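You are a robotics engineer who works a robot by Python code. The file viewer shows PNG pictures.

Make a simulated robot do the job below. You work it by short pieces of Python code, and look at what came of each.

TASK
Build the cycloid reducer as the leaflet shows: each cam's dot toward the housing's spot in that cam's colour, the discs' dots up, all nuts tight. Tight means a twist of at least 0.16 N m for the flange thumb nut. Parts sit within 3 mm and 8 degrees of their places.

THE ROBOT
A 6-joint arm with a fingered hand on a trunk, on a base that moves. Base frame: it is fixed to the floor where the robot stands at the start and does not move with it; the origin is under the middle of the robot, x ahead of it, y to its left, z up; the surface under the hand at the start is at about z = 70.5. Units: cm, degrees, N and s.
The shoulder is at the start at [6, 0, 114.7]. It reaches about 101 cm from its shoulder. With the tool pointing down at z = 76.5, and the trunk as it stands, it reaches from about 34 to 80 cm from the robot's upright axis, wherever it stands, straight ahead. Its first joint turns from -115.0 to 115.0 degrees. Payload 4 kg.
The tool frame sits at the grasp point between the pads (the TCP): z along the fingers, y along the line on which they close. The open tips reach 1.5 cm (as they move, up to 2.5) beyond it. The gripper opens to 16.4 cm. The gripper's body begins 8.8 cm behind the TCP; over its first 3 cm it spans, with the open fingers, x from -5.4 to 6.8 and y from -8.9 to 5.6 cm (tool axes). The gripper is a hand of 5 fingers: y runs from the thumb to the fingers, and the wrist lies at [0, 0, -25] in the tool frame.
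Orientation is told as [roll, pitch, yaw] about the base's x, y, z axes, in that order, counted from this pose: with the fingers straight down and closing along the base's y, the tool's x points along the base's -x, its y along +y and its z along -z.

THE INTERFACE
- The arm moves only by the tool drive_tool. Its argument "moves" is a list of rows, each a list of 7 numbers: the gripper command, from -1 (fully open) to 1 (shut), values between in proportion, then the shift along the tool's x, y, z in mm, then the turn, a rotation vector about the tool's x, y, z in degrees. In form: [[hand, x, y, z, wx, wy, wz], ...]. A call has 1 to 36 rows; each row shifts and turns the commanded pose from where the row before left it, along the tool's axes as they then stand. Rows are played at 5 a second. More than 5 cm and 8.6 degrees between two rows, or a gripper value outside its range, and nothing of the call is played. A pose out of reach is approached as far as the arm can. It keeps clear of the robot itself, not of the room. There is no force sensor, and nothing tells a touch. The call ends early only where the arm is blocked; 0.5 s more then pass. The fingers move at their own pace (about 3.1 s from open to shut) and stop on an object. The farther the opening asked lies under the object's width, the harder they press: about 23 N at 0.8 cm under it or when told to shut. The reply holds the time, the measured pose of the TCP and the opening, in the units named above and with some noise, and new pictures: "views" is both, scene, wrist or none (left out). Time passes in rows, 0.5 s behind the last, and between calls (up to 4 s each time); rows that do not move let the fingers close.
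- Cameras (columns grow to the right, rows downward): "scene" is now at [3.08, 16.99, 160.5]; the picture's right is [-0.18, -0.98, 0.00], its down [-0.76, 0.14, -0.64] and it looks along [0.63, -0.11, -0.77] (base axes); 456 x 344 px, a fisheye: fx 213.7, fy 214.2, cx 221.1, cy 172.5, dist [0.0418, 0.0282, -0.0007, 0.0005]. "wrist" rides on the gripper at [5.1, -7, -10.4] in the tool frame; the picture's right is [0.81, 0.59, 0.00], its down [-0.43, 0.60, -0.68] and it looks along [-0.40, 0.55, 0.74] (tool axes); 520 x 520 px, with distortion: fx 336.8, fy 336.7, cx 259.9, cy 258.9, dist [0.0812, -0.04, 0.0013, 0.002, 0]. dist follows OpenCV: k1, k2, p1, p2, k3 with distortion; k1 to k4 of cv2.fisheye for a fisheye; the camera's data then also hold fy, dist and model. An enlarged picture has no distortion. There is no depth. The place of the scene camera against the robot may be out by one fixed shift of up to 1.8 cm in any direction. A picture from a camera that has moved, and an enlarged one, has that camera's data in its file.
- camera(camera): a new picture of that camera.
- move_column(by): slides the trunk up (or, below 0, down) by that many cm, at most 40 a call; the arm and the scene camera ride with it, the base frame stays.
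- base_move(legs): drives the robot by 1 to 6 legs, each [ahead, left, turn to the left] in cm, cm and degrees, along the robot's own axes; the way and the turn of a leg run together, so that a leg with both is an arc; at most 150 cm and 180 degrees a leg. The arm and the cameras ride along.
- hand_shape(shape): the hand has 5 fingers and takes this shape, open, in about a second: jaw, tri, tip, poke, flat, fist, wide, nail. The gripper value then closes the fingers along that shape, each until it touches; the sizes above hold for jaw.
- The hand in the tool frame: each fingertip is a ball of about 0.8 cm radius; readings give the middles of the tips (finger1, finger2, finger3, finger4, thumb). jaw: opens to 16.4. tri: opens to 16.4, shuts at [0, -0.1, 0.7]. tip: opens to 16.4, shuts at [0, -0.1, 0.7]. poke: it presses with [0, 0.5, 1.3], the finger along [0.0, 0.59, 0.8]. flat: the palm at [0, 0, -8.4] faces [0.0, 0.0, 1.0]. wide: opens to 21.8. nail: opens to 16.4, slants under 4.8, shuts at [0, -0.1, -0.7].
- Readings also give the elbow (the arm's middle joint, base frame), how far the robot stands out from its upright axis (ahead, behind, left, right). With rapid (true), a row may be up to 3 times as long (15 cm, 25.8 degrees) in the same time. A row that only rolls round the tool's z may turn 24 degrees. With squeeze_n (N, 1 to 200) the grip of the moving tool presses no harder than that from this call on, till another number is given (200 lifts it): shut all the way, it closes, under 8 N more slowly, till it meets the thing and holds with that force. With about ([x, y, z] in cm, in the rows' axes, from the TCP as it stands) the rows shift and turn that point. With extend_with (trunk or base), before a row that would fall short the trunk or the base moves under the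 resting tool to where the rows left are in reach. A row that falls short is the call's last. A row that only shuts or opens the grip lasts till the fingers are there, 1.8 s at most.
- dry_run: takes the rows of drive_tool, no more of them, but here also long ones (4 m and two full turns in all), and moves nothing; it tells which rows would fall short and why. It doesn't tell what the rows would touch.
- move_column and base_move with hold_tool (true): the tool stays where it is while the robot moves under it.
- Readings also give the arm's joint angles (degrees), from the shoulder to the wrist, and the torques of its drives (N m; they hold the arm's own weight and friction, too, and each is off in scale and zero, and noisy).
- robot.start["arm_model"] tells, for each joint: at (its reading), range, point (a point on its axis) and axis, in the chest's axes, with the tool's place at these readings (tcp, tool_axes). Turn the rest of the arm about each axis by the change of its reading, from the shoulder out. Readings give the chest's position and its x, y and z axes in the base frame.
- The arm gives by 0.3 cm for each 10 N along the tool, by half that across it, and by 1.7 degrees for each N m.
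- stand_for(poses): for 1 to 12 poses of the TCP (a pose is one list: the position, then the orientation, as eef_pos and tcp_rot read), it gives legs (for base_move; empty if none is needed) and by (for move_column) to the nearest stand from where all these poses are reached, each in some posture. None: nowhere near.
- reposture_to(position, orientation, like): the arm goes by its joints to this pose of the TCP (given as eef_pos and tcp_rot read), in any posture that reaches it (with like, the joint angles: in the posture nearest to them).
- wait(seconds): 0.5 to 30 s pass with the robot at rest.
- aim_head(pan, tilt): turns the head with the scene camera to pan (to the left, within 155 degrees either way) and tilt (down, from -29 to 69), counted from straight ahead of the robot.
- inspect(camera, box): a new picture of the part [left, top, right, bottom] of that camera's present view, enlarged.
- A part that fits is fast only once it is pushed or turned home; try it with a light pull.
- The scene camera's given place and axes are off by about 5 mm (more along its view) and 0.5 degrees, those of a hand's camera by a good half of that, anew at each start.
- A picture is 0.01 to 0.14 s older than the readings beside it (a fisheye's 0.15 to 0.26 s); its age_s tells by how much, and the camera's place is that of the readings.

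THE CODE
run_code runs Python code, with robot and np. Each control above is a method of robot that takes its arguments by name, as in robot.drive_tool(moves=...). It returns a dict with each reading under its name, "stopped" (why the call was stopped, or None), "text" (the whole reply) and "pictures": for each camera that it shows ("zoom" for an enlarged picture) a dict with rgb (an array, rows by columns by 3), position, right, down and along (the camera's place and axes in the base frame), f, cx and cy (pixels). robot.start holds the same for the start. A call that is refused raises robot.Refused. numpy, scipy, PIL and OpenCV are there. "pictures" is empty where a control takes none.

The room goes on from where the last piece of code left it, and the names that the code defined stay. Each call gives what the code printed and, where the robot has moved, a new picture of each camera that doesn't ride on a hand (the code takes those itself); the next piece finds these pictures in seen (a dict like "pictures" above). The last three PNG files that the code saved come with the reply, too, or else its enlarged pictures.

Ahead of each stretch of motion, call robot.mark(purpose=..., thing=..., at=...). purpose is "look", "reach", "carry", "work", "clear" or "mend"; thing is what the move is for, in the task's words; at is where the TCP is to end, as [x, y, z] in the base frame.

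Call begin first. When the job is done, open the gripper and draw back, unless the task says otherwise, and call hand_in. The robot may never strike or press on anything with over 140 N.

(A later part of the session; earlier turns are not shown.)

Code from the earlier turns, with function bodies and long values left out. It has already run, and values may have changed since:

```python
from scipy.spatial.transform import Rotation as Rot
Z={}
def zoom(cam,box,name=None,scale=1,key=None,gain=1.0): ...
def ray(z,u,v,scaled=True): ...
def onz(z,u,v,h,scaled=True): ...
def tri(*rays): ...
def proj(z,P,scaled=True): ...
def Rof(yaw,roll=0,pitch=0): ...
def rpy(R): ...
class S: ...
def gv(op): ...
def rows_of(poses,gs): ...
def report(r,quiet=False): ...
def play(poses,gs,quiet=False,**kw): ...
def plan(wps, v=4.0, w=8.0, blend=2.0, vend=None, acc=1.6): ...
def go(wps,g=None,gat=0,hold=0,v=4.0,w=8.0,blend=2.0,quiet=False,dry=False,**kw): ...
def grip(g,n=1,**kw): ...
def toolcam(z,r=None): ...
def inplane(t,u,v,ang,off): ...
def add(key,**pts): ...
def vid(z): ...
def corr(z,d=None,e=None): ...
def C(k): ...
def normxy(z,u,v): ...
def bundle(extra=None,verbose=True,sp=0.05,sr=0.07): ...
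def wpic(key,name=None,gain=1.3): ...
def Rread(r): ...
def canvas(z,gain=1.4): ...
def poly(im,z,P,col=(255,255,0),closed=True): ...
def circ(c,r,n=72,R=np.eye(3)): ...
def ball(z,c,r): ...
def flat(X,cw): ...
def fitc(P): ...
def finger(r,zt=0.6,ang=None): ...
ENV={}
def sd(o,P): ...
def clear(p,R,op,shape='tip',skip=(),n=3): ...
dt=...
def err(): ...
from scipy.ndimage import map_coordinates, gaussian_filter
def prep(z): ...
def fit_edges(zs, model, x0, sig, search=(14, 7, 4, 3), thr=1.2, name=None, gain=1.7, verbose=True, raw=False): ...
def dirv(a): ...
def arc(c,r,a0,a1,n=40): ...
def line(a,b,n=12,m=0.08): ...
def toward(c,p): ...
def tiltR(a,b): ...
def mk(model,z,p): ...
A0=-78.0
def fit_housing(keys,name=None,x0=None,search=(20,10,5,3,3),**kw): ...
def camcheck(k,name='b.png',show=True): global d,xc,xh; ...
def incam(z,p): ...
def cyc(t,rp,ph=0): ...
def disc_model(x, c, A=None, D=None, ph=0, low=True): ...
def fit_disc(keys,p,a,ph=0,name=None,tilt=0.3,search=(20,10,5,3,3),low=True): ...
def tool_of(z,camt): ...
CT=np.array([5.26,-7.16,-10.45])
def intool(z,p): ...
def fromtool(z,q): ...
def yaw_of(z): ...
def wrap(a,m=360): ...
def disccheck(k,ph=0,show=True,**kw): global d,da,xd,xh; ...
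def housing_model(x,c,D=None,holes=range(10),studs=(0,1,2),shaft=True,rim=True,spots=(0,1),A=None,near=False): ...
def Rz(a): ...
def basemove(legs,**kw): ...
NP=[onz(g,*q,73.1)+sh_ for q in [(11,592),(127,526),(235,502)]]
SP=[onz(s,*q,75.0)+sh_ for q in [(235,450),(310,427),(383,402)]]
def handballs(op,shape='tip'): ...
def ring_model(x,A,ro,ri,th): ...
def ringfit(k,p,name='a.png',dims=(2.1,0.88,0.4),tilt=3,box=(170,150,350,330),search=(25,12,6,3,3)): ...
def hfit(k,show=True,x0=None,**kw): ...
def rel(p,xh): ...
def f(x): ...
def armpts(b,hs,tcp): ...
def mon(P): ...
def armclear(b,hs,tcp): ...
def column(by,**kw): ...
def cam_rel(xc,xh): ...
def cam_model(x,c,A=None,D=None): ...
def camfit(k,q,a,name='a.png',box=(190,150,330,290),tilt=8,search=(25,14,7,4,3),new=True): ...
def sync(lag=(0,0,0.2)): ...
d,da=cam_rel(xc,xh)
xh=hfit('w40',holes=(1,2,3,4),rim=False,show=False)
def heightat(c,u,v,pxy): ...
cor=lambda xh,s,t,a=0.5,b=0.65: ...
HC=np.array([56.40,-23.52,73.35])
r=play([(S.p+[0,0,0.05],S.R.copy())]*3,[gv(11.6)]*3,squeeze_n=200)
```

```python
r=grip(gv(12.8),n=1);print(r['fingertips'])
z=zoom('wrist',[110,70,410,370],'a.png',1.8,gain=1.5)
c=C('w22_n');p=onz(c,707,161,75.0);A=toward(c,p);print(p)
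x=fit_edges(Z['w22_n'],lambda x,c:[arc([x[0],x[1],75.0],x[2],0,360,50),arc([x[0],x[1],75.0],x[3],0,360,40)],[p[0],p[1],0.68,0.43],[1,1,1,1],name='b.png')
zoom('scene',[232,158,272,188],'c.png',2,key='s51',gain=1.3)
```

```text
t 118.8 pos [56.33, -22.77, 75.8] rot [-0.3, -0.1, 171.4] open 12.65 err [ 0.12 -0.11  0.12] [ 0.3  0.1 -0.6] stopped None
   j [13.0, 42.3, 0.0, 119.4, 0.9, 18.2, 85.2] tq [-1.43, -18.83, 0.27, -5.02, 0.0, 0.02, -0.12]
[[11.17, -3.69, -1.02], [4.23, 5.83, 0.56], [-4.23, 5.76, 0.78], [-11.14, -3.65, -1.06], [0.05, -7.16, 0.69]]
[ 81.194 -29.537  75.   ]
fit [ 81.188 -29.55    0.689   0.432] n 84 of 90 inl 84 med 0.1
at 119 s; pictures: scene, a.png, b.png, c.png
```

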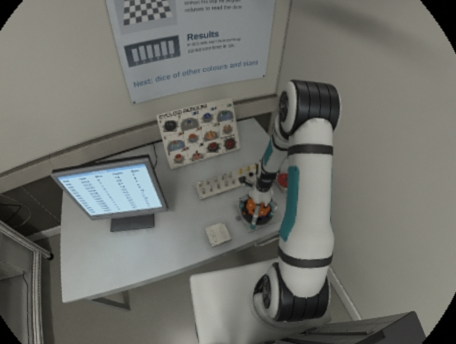

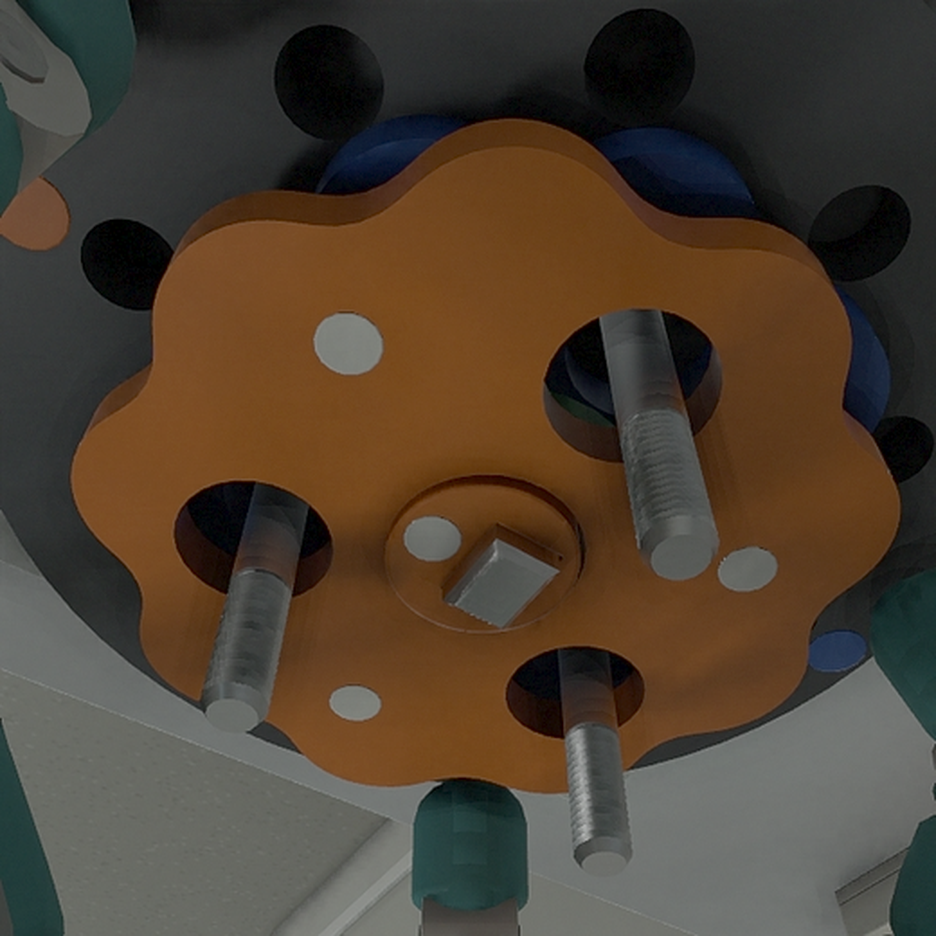

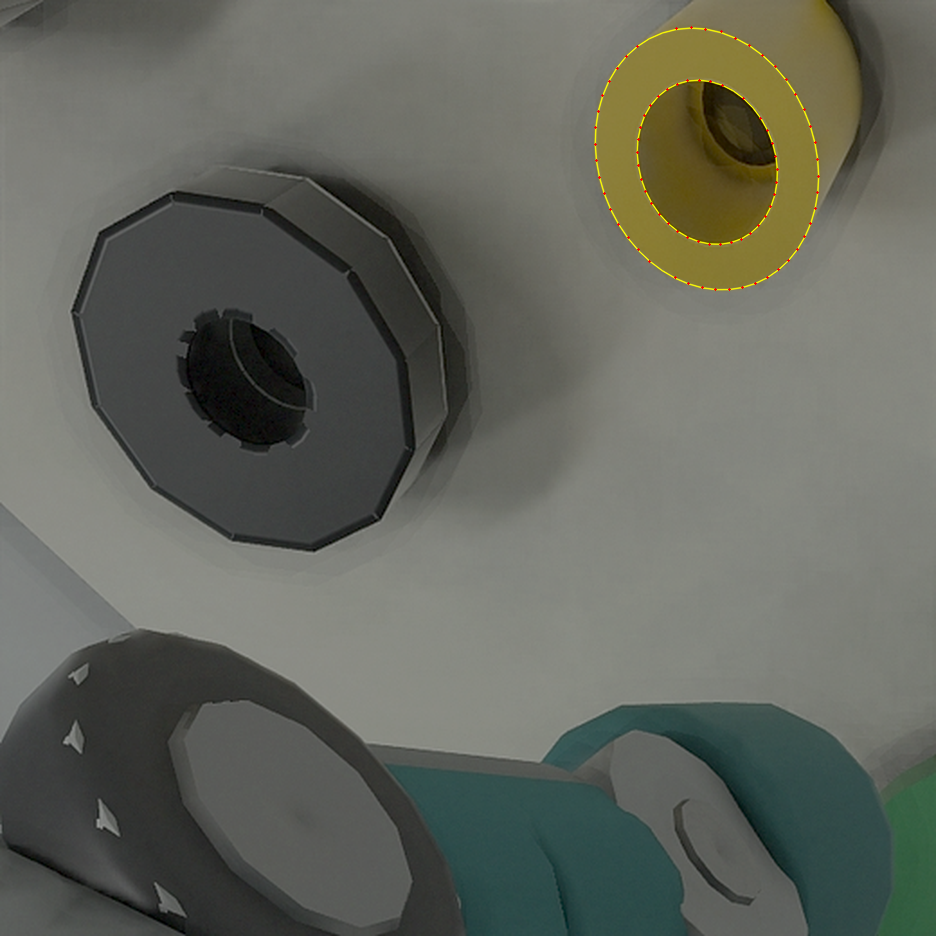

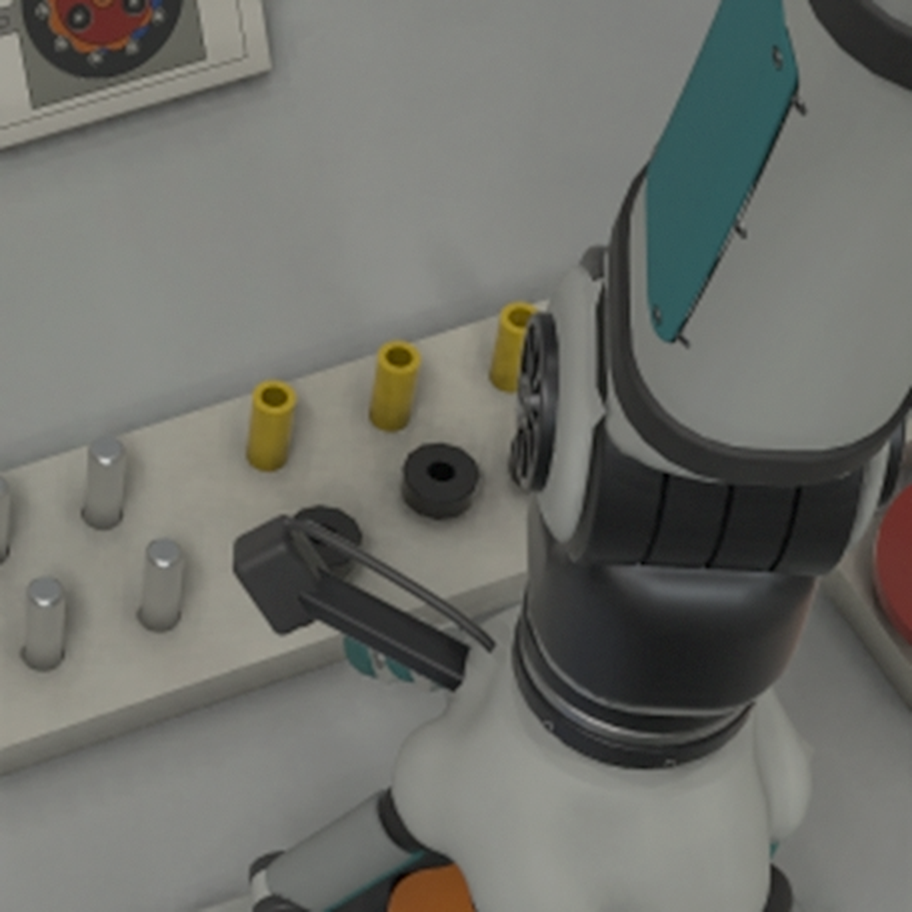

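```python
for k in ('rail1','rail2','odisc'):ENV.pop(k)
ENV['housing']=('cyl',HC.copy(),7.75,73.35);ENV['discs']=('cyl',HC.copy(),5.65,75.55);ENV['ocam']=('cyl',HC+0.3*dirv(102),1.3,75.75);ENV['shaft']=('cyl',HC.copy(),0.8,76.15)
ST=[HC+3.08*dirv(A0+90+120*i) for i in range(3)]
for i,n in enumerate(('st12','st132','st252')):ENV[n]=('cyl',ST[i],0.4,78.43)
for i in range(3):ENV['N%d'%i]=('cyl',NP[i],1.3,73.35)
for yw in range(-200,-120,10):
    print(yw,[clear(np.r_[SP[i][:2],75.35],Rof(yw),2.8,'held',skip=['S%d'%j for j in range(i+1)],n=1)[0] for i in range(3)],'|',[clear(np.r_[ST[i][:2],77.3],Rof(yw),2.2,'held',skip=['discs',('st12','st132','st252')[i]],n=1)[0] for i in range(3)])
```

```text
-200 [(0.01, 'S1', 'f2'), (0.03, 'S2', 'f2'), (0.84, 'N2', 'f3')] | [(-0.11, 'shaft', 'f3'), (-0.06, 'ocam', 'f2'), (-0.34, 'shaft', 'th')]
-190 [(0.22, 'S1', 'f2'), (0.2, 'S2', 'f2'), (1.1, 'N2', 'f3')] | [(0.14, 'shaft', 'f3'), (-0.22, 'shaft', 'f2'), (-0.31, 'shaft', 'th')]
-180 [(0.59, 'S1', 'f2'), (0.54, 'S2', 'f2'), (1.41, 'N2', 'f3')] | [(0.37, 'ocam', 'f3'), (-0.33, 'shaft', 'f2'), (-0.19, 'shaft', 'th')]
-170 [(1.04, 'S1', 'f2'), (0.98, 'N1', 'f3'), (1.72, 'tray', 'f2')] | [(0.63, 'ocam', 'f3'), (-0.34, 'shaft', 'f2'), (0.03, 'shaft', 'th')]
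-160 [(0.66, 'S1', 'f3'), (0.8, 'S2', 'f3'), (1.72, 'tray', 'f2')] | [(0.91, 'ocam', 'f3'), (-0.25, 'shaft', 'f2'), (0.24, 'ocam', 'th')]
-150 [(0.28, 'S1', 'f3'), (0.39, 'S2', 'f3'), (1.62, 'N2', 'th')] | [(0.88, 'ocam', 'th'), (-0.08, 'ocam', 'f2'), (0.47, 'ocam', 'th')]
-140 [(0.04, 'S1', 'f3'), (0.11, 'S2', 'f3'), (1.3, 'N2', 'th')] | [(0.6, 'ocam', 'th'), (-0.05, 'ocam', 'f2'), (0.74, 'ocam', 'th')]
-130 [(-0.0, 'S1', 'f3'), (0.02, 'S2', 'f3'), (1.01, 'N2', 'th')] | [(0.34, 'ocam', 'th'), (-0.05, 'ocam', 'f3'), (1.03, 'ocam', 'th')]
at 119 s; pictures: none, as the robot has not moved
```

```python
SP=[np.array([79.25,-20.72,75.0]),np.array([80.1,-25.1,75.0]),np.array([81.15,-29.5,75.0])]
robot.mark(purpose='reach',thing='sleeve',at=[SP[0][0],SP[0][1],75.35])
e0=np.array([0.05,-0.1,0.25])
r=go([(S.p+[0,0,5.2],None,2),(np.r_[SP[0][:2],81.0]-e0,Rof(-168),4),(np.r_[SP[0][:2],77.6]-e0,None,2)],g=gv(2.8),gat=0.9,blend=1.8);print(r['fingertips'])
wpic('w52','a.png');z=zoom('wrist',[200,140,320,260],'b.png',1.8,key='w52_s',gain=1.5)
```

```text
t 121.7 pos [79.47, -20.96, 77.6] rot [0.0, 0.0, -168.6] open 2.85 err [ 0.27 -0.34  0.25] [ 0.   0.  -0.6] stopped None
   j [7.0, 62.6, 0.0, 70.2, 0.1, 47.0, 71.9] tq [-1.13, -27.08, 0.13, -8.68, 0.07, -0.07, -0.12]
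[[11.09, -3.65, -0.86], [1.1, 1.67, 0.5], [-1.21, 1.52, 0.6], [-11.09, -3.62, -0.9], [-0.03, -2.1, 0.44]]
at 122 s; pictures: scene, a.png, b.png
```

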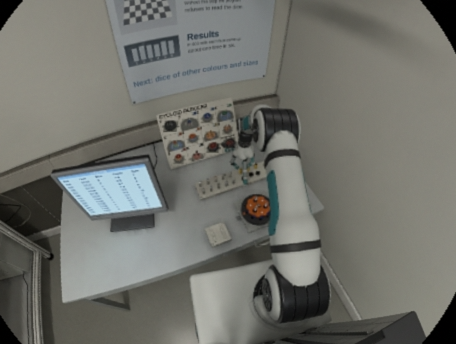

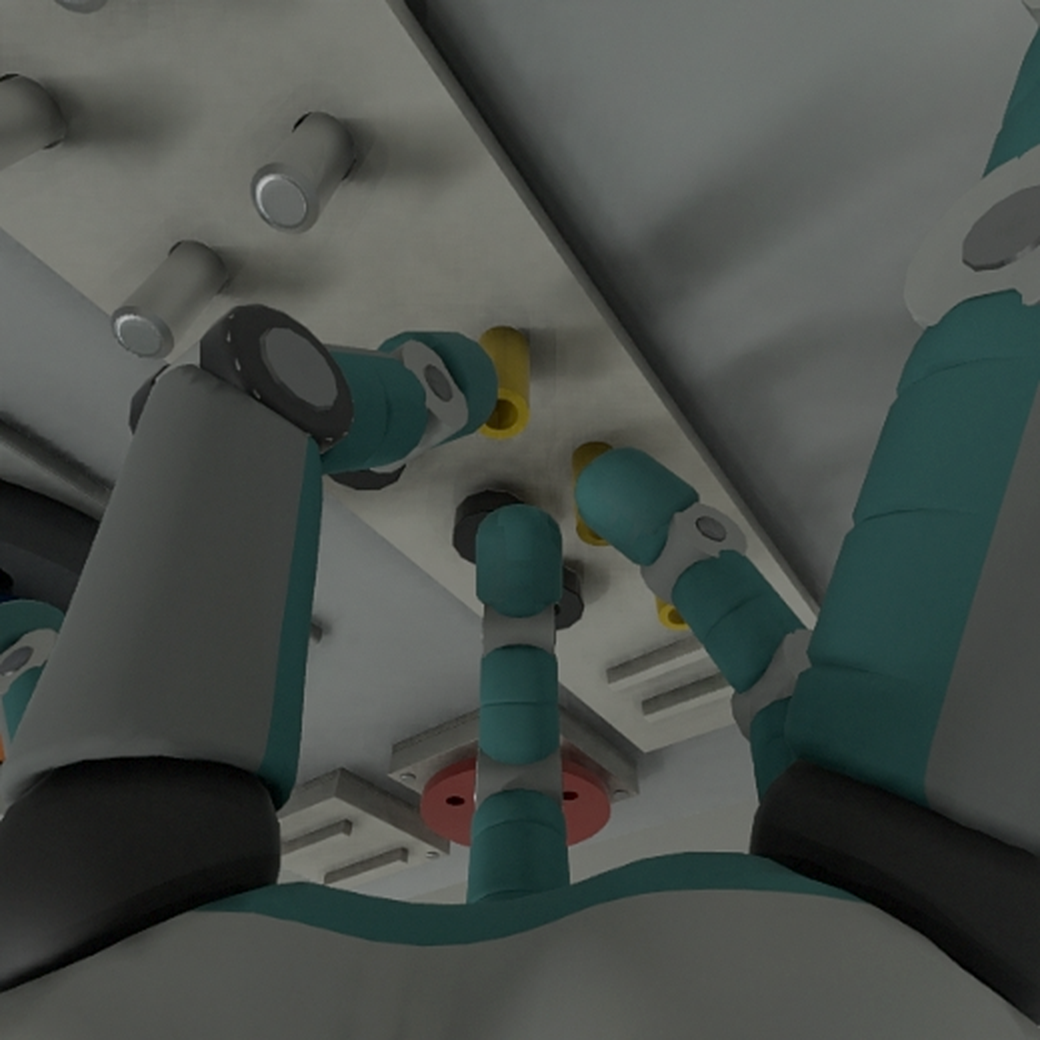

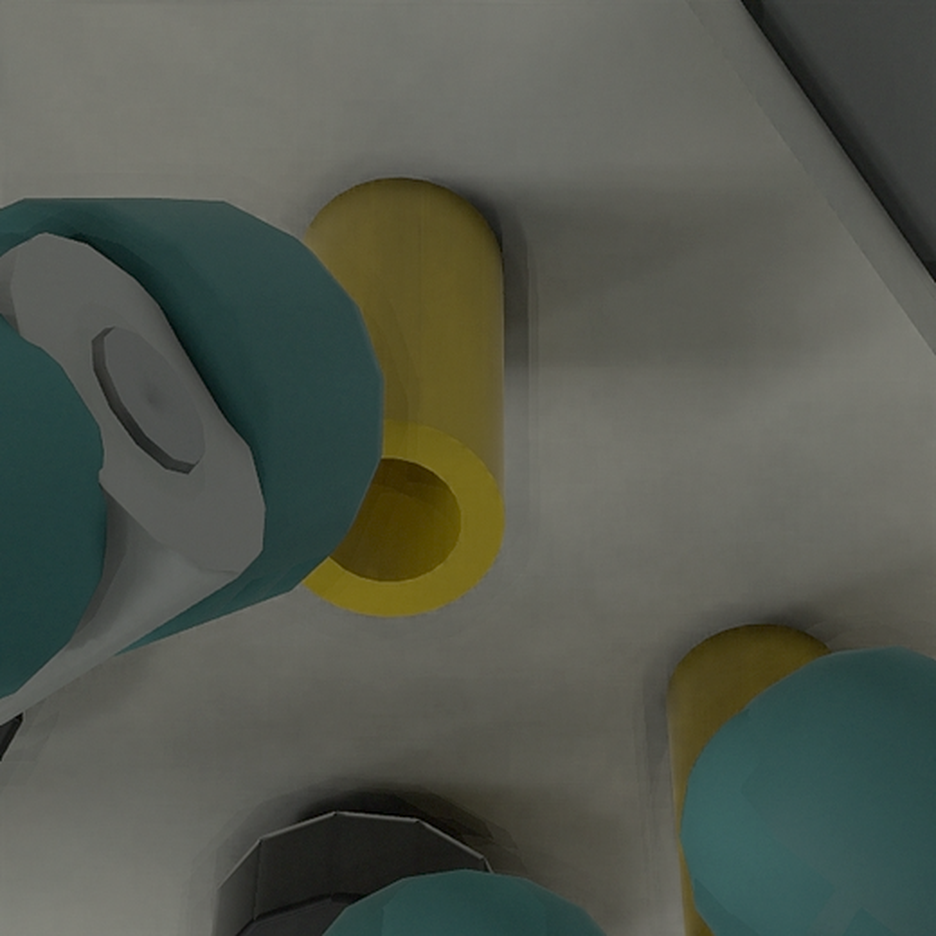

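```python
def tube_model(x,c,ro,ri,L,A,rt=None,ch=0.0,bot=True,Lside=None):
    # x: top centre, tilt x, tilt y. rt: radius of the flat top, ch: chamfer height
    T=tiltR(x[3],x[4]);v=T.T@(c['position']-x[:3]);a=np.degrees(np.arctan2(v[1],v[0]));b=np.degrees(np.arccos(ro/np.hypot(v[0],v[1])))
    out=[]
    if ri:out+=[arc([0,0,0],ro,0,360,50),arc([0,0,0],ri,0,360,40)]
    else:out+=[arc([0,0,0],rt,0,360,40)]
    for s in(1,-1):out.append(line(ro*dirv(a+s*b)-[0,0,ch],ro*dirv(a+s*b)-[0,0,(Lside or L)-ch],30,0.04))
    if bot:out.append(arc([0,0,-L],ro-ch,A-75,A+75,30) if ch==0 else arc([0,0,-L+ch],ro,A-75,A+75,30))
    return [P@T.T+x[:3] for P in out]
z=Z['w52_s'];c=corr(z);p=onz(c,391,520,75.0);A=toward(c,p)
for zt in (74.9,75.0,75.1):
    p=onz(c,391,520,zt)
    x=fit_edges(z,lambda x,c:tube_model(np.array([x[0],x[1],zt,0,0]),c,x[2],x[3],x[4],A),[p[0],p[1],.69,.43,3.0],[1,1,1,1,1],name='a.png',search=(10,5,3));print(intool(z,[x[0],x[1],zt]))
zoom('wrist',[105,40,195,130],'b.png',1.8,key='w52_p',gain=1.6)
```

```text
fit [ 79.377 -20.741   0.689   0.433   3.003] n 109 of 180 inl 104 med 0.14
[-0.298 -0.316  2.667]
fit [ 79.409 -20.682   0.684   0.429   2.979] n 108 of 180 inl 103 med 0.15
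[-0.256 -0.368  2.567]
fit [ 79.44  -20.623   0.679   0.426   2.956] n 111 of 180 inl 106 med 0.15
[-0.214 -0.42   2.467]
at 122 s; pictures: a.png, b.png
```

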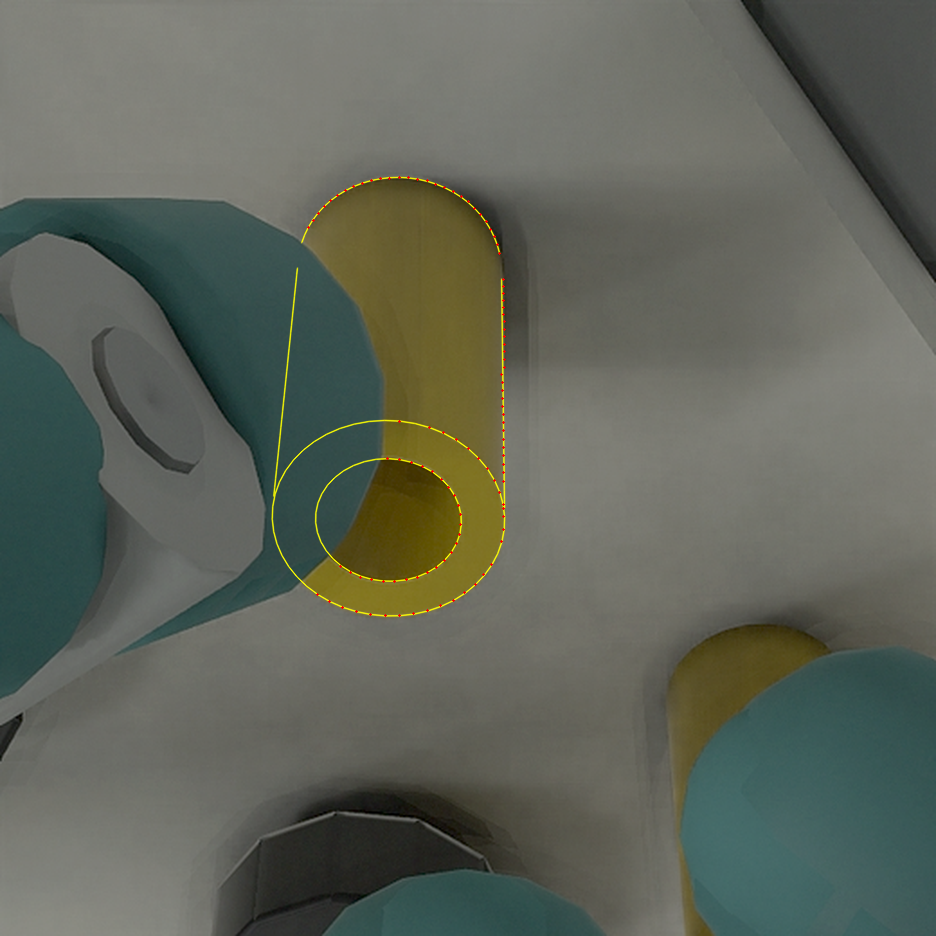

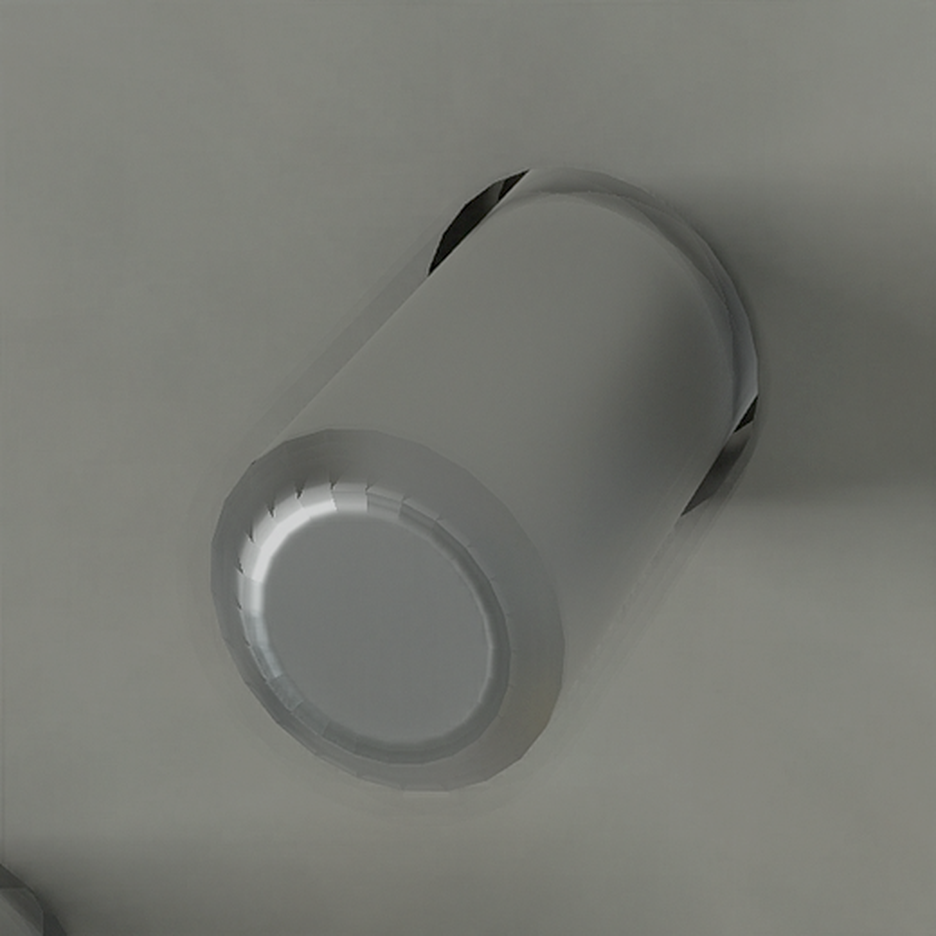

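```python
SD=(0.689,0.433,3.0)
def sleevefit(k,q,name='a.png',tilt=5,search=(20,10,5,3,3),box=(200,150,320,270),t0=(0,0),new=True):
    z=zoom('wrist',box,None,1.8,key=k) if new else Z[k];p=fromtool(z,q);A=toward(corr(z),p)
    x=fit_edges(z,lambda x,c:tube_model(x,c,*SD,A),list(p)+list(t0),[1,1,1,tilt,tilt],name=name,search=search);print('in tool',intool(z,x[:3]));return x
q=np.array([-0.298,-0.316,2.667]);mv=S.R@(q-[-0.03,0.05,0.35])
r=go([(S.p+[mv[0],mv[1],-0.6],None,0.8),(S.p+mv,None,0.8)],blend=0.2)
xs=sleevefit('w53',[-0.03,0.05,0.35],tilt=0.2)
```

```text
t 123.0 pos [79.01, -20.58, 75.23] rot [0.0, 0.1, -168.6] open 2.85 err [ 0.15 -0.26  0.2 ] [ 0.  -0.1 -0.6] stopped None
   j [6.8, 64.6, 0.0, 70.2, 0.1, 44.9, 72.1] tq [-0.7, -27.1, 0.21, -8.44, 0.08, -0.08, -0.14]
fit [ 79.323 -20.799  75.018  -0.301   0.1  ] n 154 of 180 inl 140 med 0.18
in tool [0.083 0.014 0.302]
at 123 s; pictures: scene, a.png
```

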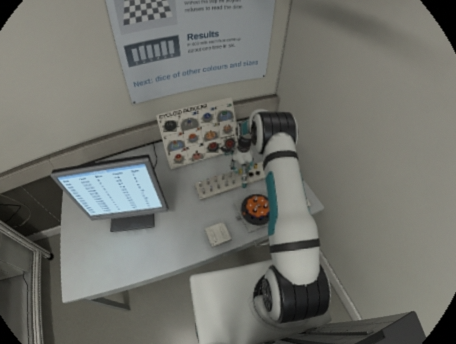

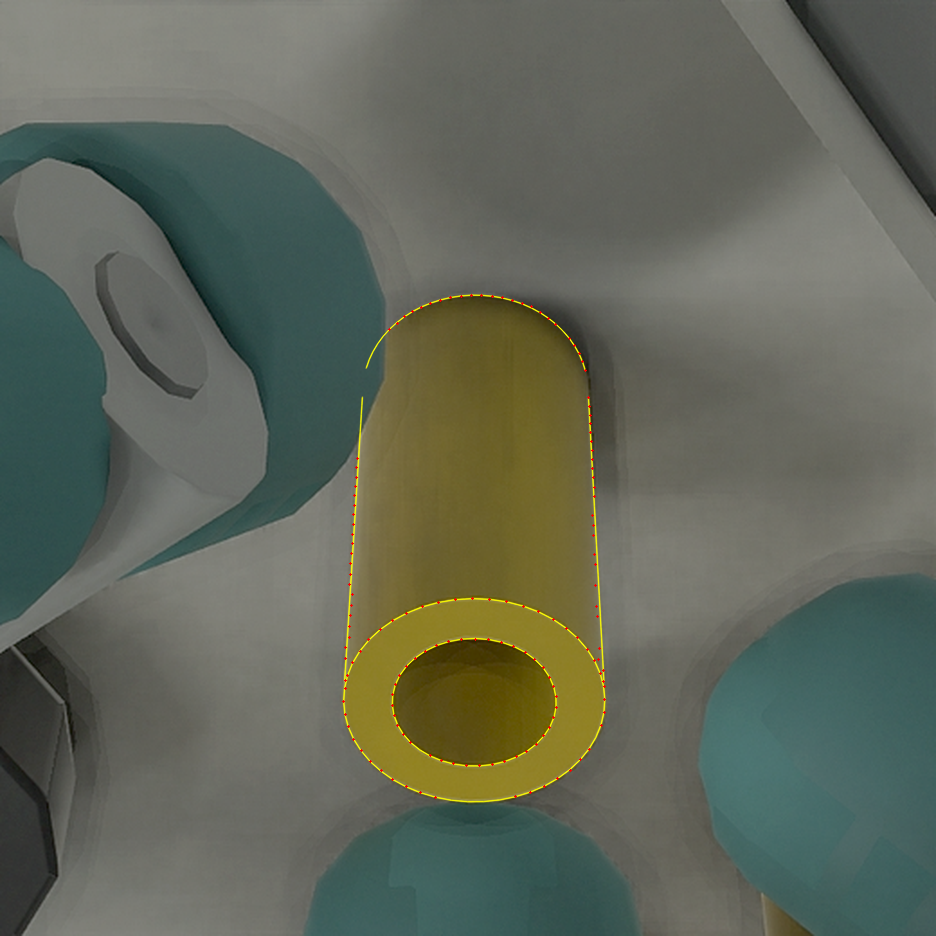

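```python
r=grip(1.0,n=4,squeeze_n=7);print(r['fingertips'])
xs=sleevefit('w54',[0.03,0.03,0.3])
```

```text
t 124.9 pos [78.99, -20.59, 75.24] rot [0.0, 0.1, -168.6] open 0.93 err [ 0.13 -0.27  0.21] [ 0.  -0.1 -0.6] stopped None
   j [6.8, 64.6, 0.0, 70.3, 0.1, 45.0, 72.1] tq [-1.15, -26.58, 0.12, -9.03, 0.04, -0.07, -0.09]
[[9.91, -3.21, 0.1], [0.8, 1.28, 0.62], [-0.74, 0.95, 0.68], [-10.16, -3.36, -0.12], [0.01, -1.25, 0.57]]
fit [ 79.385 -20.506  75.485  -1.519  -1.71 ] n 71 of 180 inl 43 med 0.68
in tool [ 0.224 -0.258 -0.154]
at 125 s; pictures: scene, a.png
```

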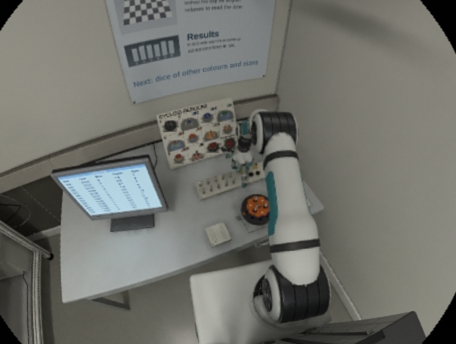

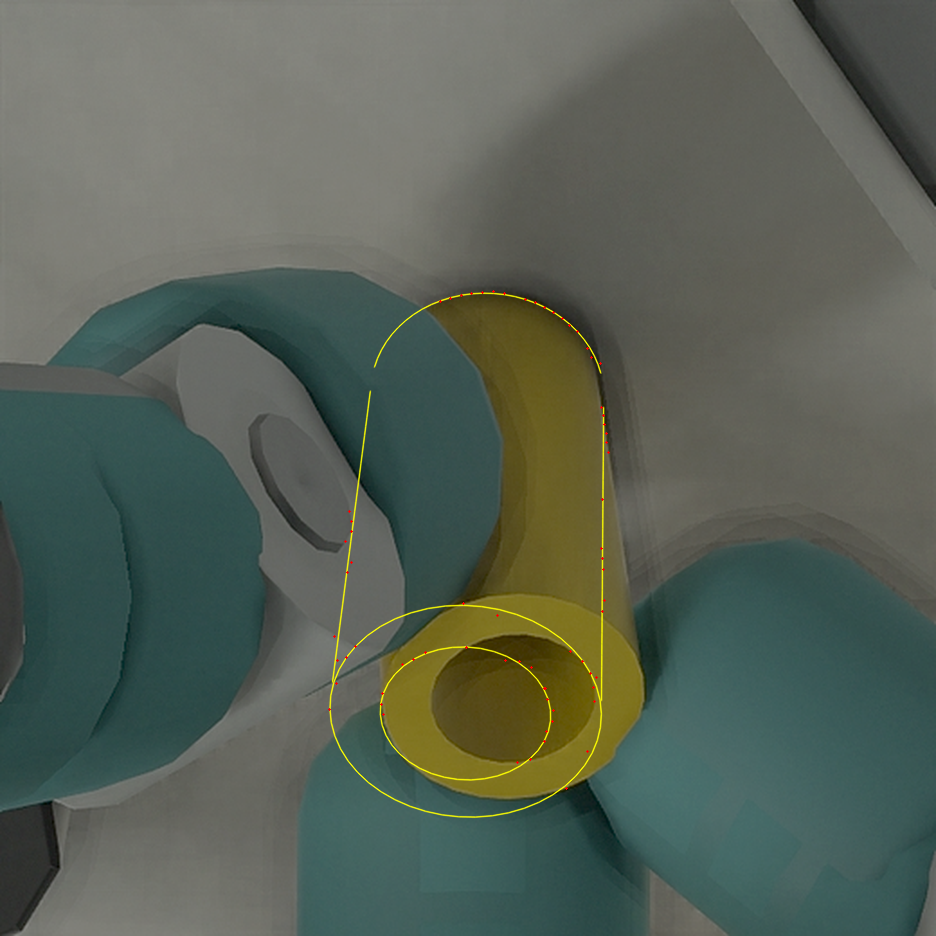

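```python
def edge_score(z,L):
    c=corr(prep(z));tot=0
    uv=[proj(c,P,False) for P in L];t=np.concatenate([np.gradient(u,axis=0) for u in uv]);t/=np.linalg.norm(t,axis=1)[:,None]+1e-9;n=np.stack([-t[:,1],t[:,0]],1);uv=np.concatenate(uv)
    f=lambda Q:np.stack([map_coordinates(c['g'][...,k],[Q[:,1],Q[:,0]],order=1,mode='nearest') for k in range(3)],-1)
    g=np.linalg.norm(f(uv+1.5*n)-f(uv-1.5*n),axis=1);m=map_coordinates(c['teal'],[uv[:,1],uv[:,0]],order=0,mode='nearest')
    return (np.minimum(g,14)*(1-m)).sum()
def grid_init(z,model,x0,span=0.35,step=0.025):
    c=corr(z);best=(-1,None)
    for a in np.arange(-span,span+1e-6,step):
        for b in np.arange(-span,span+1e-6,step):
            x=np.array(x0,float);x[:3]+=a*np.array(c['right'])+b*np.array(c['down']);s=edge_score(z,model(x,c))
            if s>best[0]:best=(s,x)
    return best[1]
def sleevefit(k,q,name='a.png',tilt=6,box=(200,150,320,270),t0=(0,0),new=True,span=0.3,zsig=1):
    z=zoom('wrist',box,None,1.8,key=k) if new else Z[k];p=fromtool(z,q);A=toward(corr(z),p)
    x=grid_init(z,lambda x,c:tube_model(x,c,*SD,A)[:2],list(p)+list(t0),span)
    x=fit_edges(z,lambda x,c:tube_model(x,c,*SD,A)[:2],x,[1,1,zsig,.5,.5],search=(5,3),verbose=False)
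    best=(-1,None);c=corr(z)
    for a in np.arange(-7,7.1,0.7):
        for b in np.arange(-7,7.1,0.7):
            y=x.copy();y[3:]+=[a,b];s=edge_score(z,tube_model(y,c,*SD,A)[2:])
            if s>best[0]:best=(s,y)
    x=fit_edges(z,lambda x,c:tube_model(x,c,*SD,A),best[1],[1,1,zsig,tilt,tilt],name=name,search=(5,3,3))
    pt,Rt=tool_of(z,CT);print('in tool',intool(z,x[:3]),'axis',Rt.T@tiltR(x[3],x[4])@[0,0,-1]);return x
xs=sleevefit('w54',[0.2,0.1,0.3],new=False)
```

```text
fit [ 79.498 -20.859  75.029   0.706   2.772] n 111 of 180 inl 106 med 0.26
in tool [0.266 0.112 0.3  ] axis [-0.043 -0.018  0.999]
at 125 s; pictures: a.png
```

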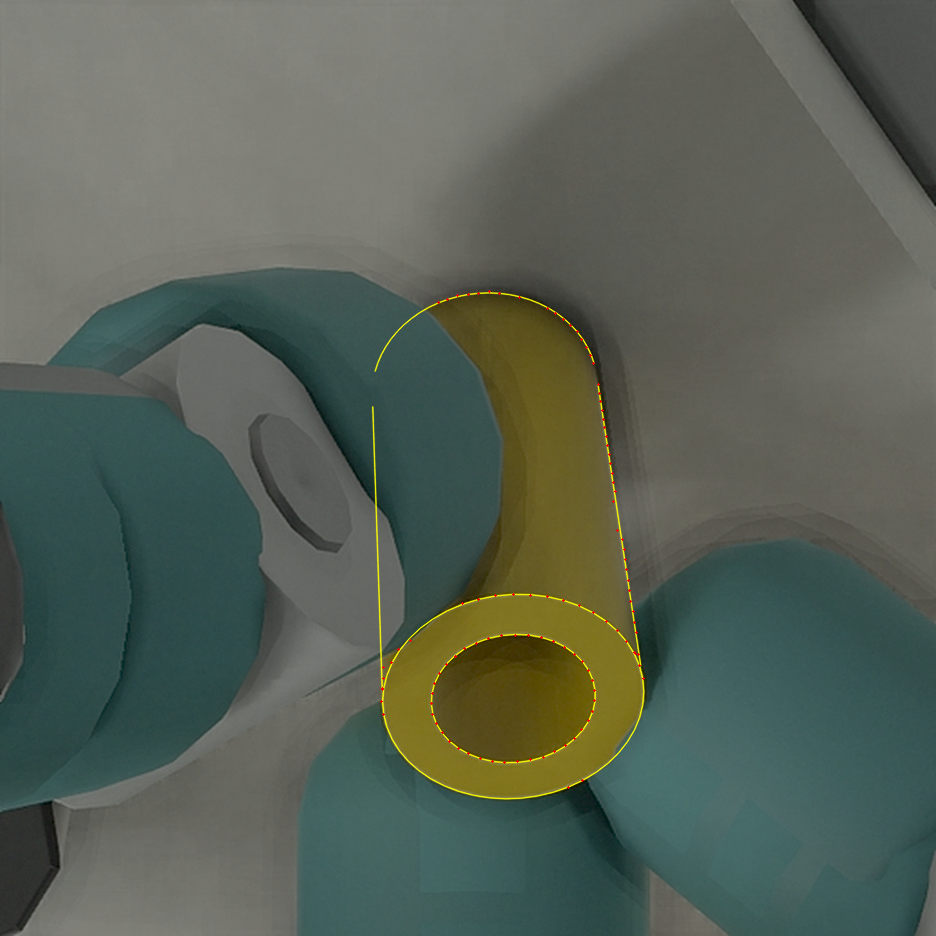

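```python
robot.mark(purpose='carry',thing='sleeve',at=[ST[0][0],ST[0][1],77.3])
r=go([(S.p+[0,0,1.2],None,0.6),(S.p+[0,0,4.5],None,2)],blend=0);print(r['fingertips'])
xs=sleevefit('w55',[0.25,0.1,0.3])
```

```text
t 126.4 pos [79.03, -20.52, 79.75] rot [0.0, 0.1, -168.6] open 0.99 err [ 0.17 -0.2   0.22] [ 0.  -0.1 -0.6] stopped None
   j [6.8, 59.3, 0.0, 72.9, 0.1, 47.6, 72.1] tq [-0.95, -26.26, 0.08, -9.16, 0.04, 0.1, -0.15]
[[9.62, -3.11, 0.33], [0.8, 1.28, 0.62], [-0.72, 0.96, 0.66], [-9.84, -3.29, -0.08], [-0.06, -1.24, 0.78]]
fit [ 79.283 -20.707  79.67   -1.552   1.93 ] n 108 of 180 inl 98 med 0.25
in tool [0.281 0.066 0.264] axis [-0.034  0.022  0.999]
at 126 s; pictures: scene, a.png
```

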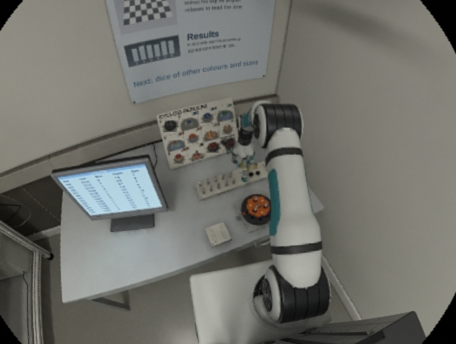

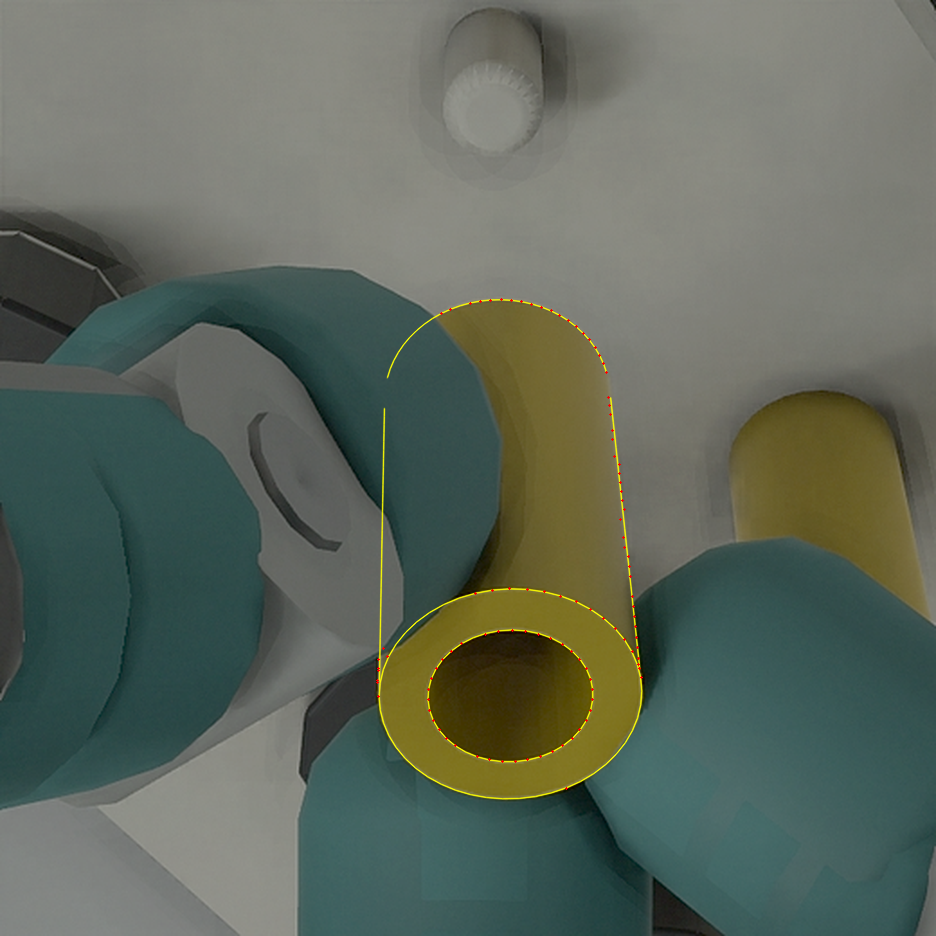

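```python
def held_axis(z,x):
    pt,Rt=tool_of(z,CT);return Rt.T@(x[:3]-pt),Rt.T@tiltR(x[3],x[4])@[0,0,-1]
def upright(yw,ax):
    R=Rof(yw);a=R@ax;v=np.cross(a,[0,0,-1]);return Rot.from_rotvec(v/max(np.linalg.norm(v),1e-9)*np.arcsin(min(1,np.linalg.norm(v)))).as_matrix()@R
def tilt_of(z,ax):
    a=-(tool_of(z,CT)[1]@ax);return (np.degrees(-np.arcsin(a[1])),np.degrees(np.arcsin(a[0])))
S.held,S.ax=held_axis(Z['w55'],xs)
Rn=upright(-160,S.ax);tg=ST[0]+[0,0,5.075+0.8]-Rn@(S.held+3.0*S.ax)
e0=np.array([0.15,-0.2,0.2])
r=go([(S.p+[-2,0,2.5],None,3),(tg-e0+[0,0,1.0],Rn,4),(tg-e0,None,1)],blend=1.0,hold=0)
def sleevecheck(k,i,show=True,**kw):
    global xh,xs,d,dt
    xh=hfit(k,show=show,**kw);z=Z[k+'_h']
    xs=sleevefit(k+'_s',S.held,name='b.png',t0=tilt_of(z,S.ax),span=0.1);S.held,S.ax=held_axis(z,xs)
    d=rel(xs[:3]+tiltR(xs[3],xs[4])@[0,0,-3.0],xh)-3.08*dirv(xh[3]+90+120*i);dt=xs[3:]-xh[4:];print('sleeve bottom off stud',d.round(3),'tilt',dt.round(2))
sleevecheck('w56',0,holes=(2,3,4,5,6),studs=(1,),rim=False)
```

```text
t 128.5 pos [59.14, -22.74, 82.56] rot [-1.6, 2.2, -160.5] open 0.92 err [ 0.17 -0.02  0.28] [ 0.4 -0.1 -0.5] stopped None
   j [13.6, 34.2, 0.0, 118.2, 5.8, 26.6, 52.2] tq [-0.9, -18.14, 0.32, -6.67, -0.01, 0.01, -0.07]
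fit [ 56.437 -23.509  73.272 -77.916  -0.008  -0.104] n 302 of 440 inl 280 med 0.12
fit [ 59.51  -22.872  82.15    2.188  -1.424] n 110 of 180 inl 106 med 0.14
in tool [0.267 0.131 0.291] axis [0.002 0.002 1.   ]
sleeve bottom off stud [0.146 0.106 5.876] tilt [ 2.2  -1.32]
at 128 s; pictures: scene, a.png, b.png
```

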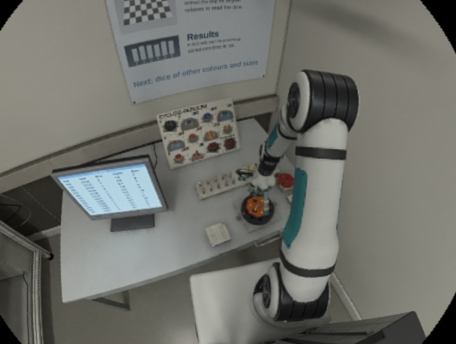

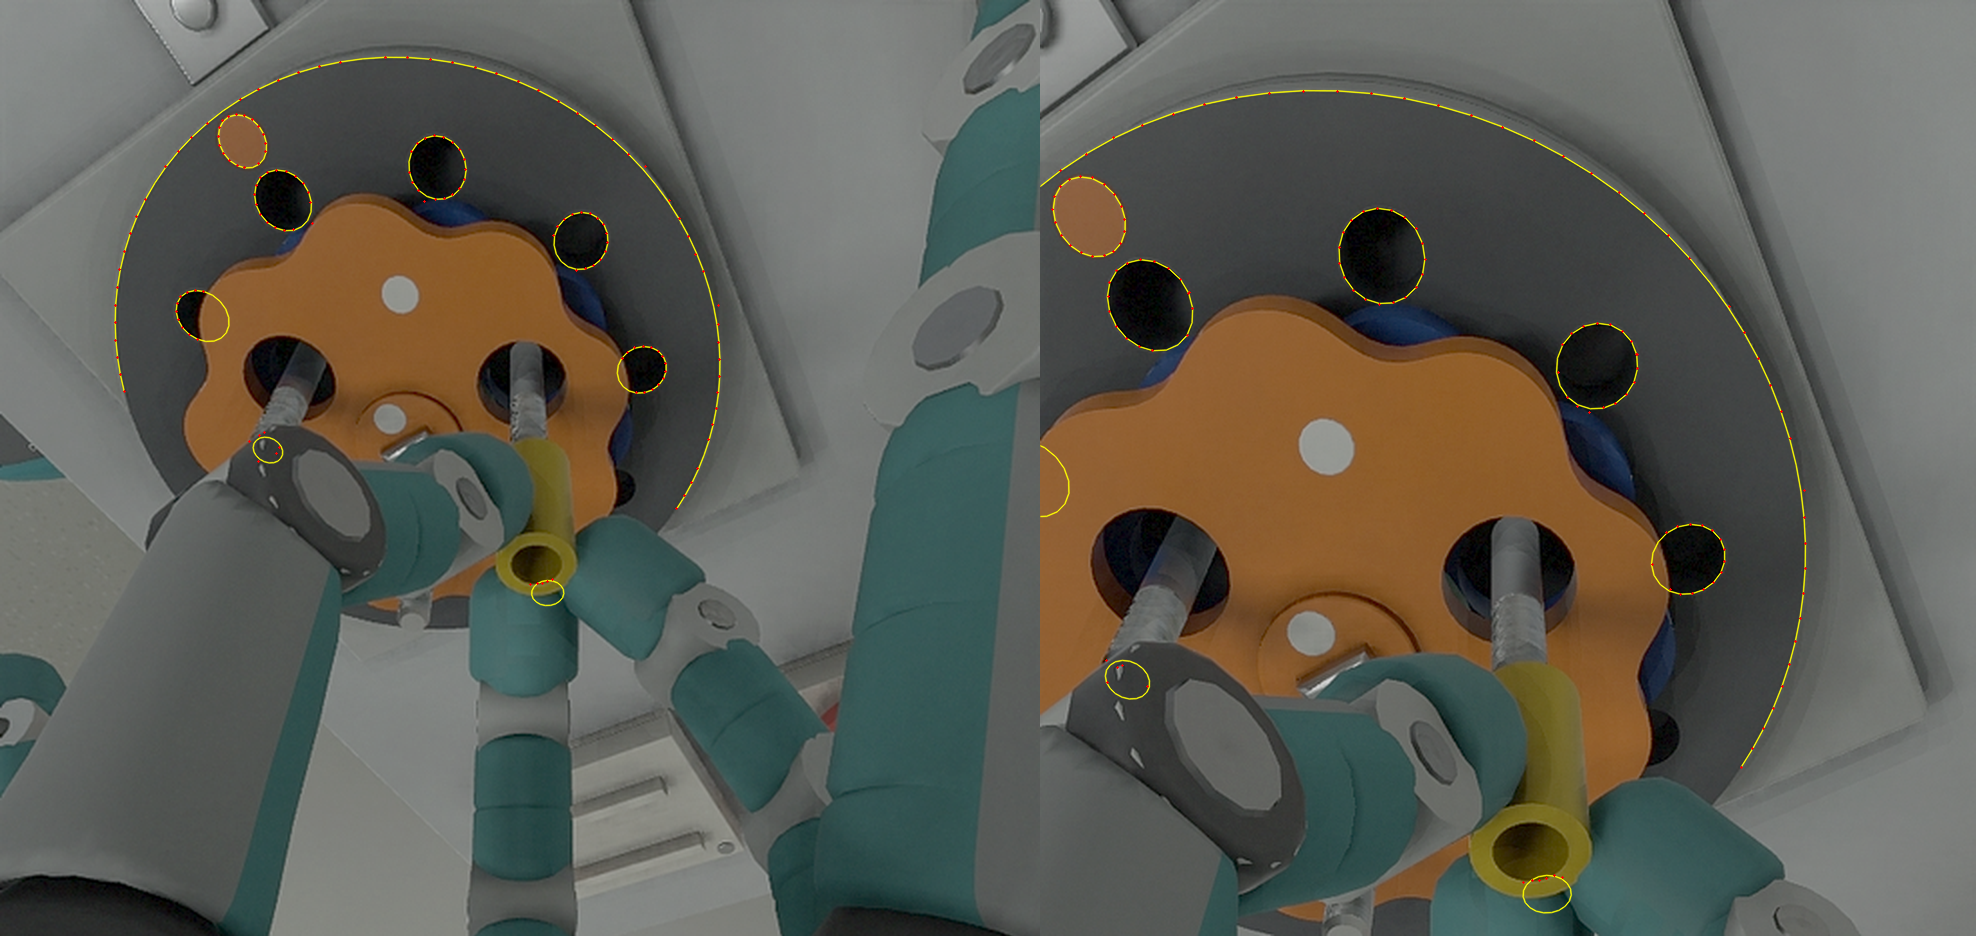

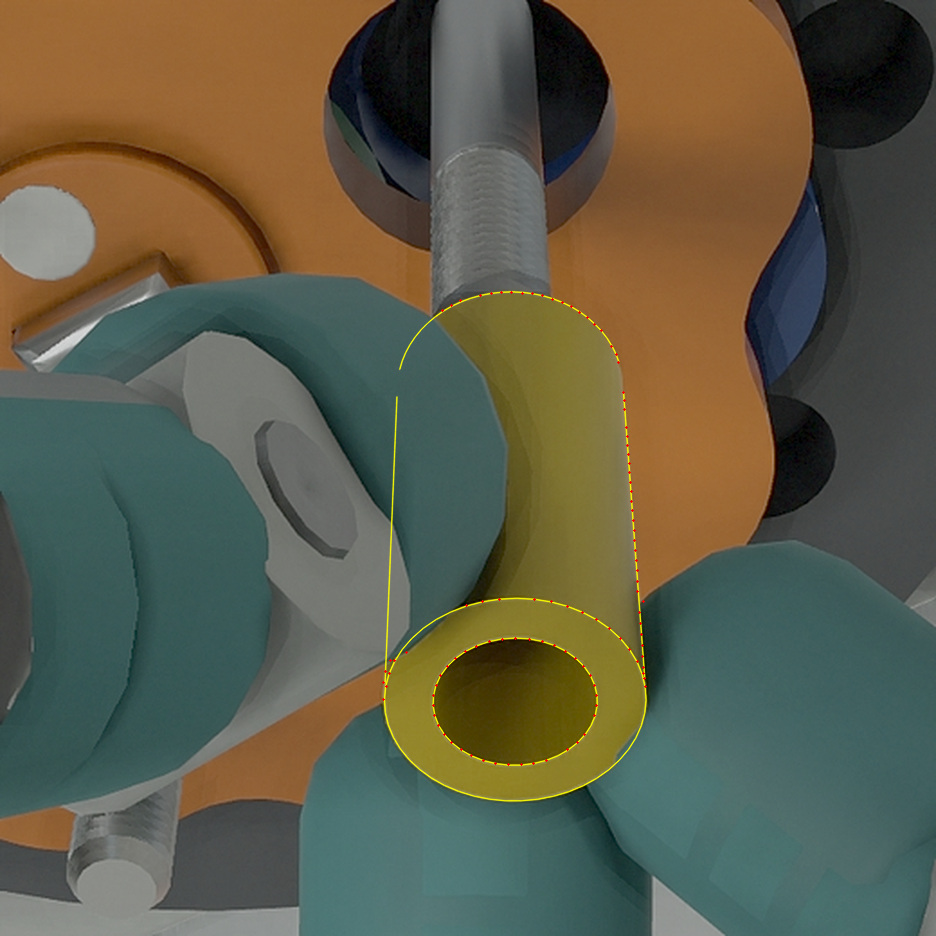

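```python
def correct(d,dt,dz,lever,k=0.9,v=0.8,first=0.4,hold=0,quiet=False):
    # shift by -d in xy and dz in z; turn by -dt about the point lever (tool frame)
    Q=tiltR(-dt[0],-dt[1]);Rn=Q@S.R;piv=S.p+S.R@lever;p=piv-Rn@lever+[-k*d[0],-k*d[1],0]
    return go([(p+[0,0,dz*first],Rn,v),(p+[0,0,dz],None,v)],blend=0.1,hold=hold,w=3,quiet=quiet)
r=correct(d,dt,5.35-d[2],S.held+3*S.ax,v=0.4)
sleevecheck('w57',0,holes=(2,3,4,5),studs=(),rim=False,spots=(1,),show=False)
```

```text
t 129.1 pos [58.92, -22.82, 81.82] rot [0.2, 0.0, -160.4] open 0.92 err [ 0.01 -0.13  0.06] [ 0.1  0.  -0.4] stopped None
   j [12.2, 35.3, 0.0, 117.6, -0.2, 26.8, 58.8] tq [-1.27, -18.9, 0.21, -6.28, 0.03, -0.06, -0.09]
fit [ 56.449 -23.483  73.426 -78.014   0.147  -0.065] n 276 of 320 inl 266 med 0.12
fit [ 59.413 -22.935  81.695  -0.079  -0.125] n 110 of 180 inl 105 med 0.14
in tool [0.268 0.128 0.291] axis [0.003 0.002 1.   ]
sleeve bottom off stud [-0.037 -0.082  5.265] tilt [-0.23 -0.06]
at 129 s; pictures: scene, b.png
```

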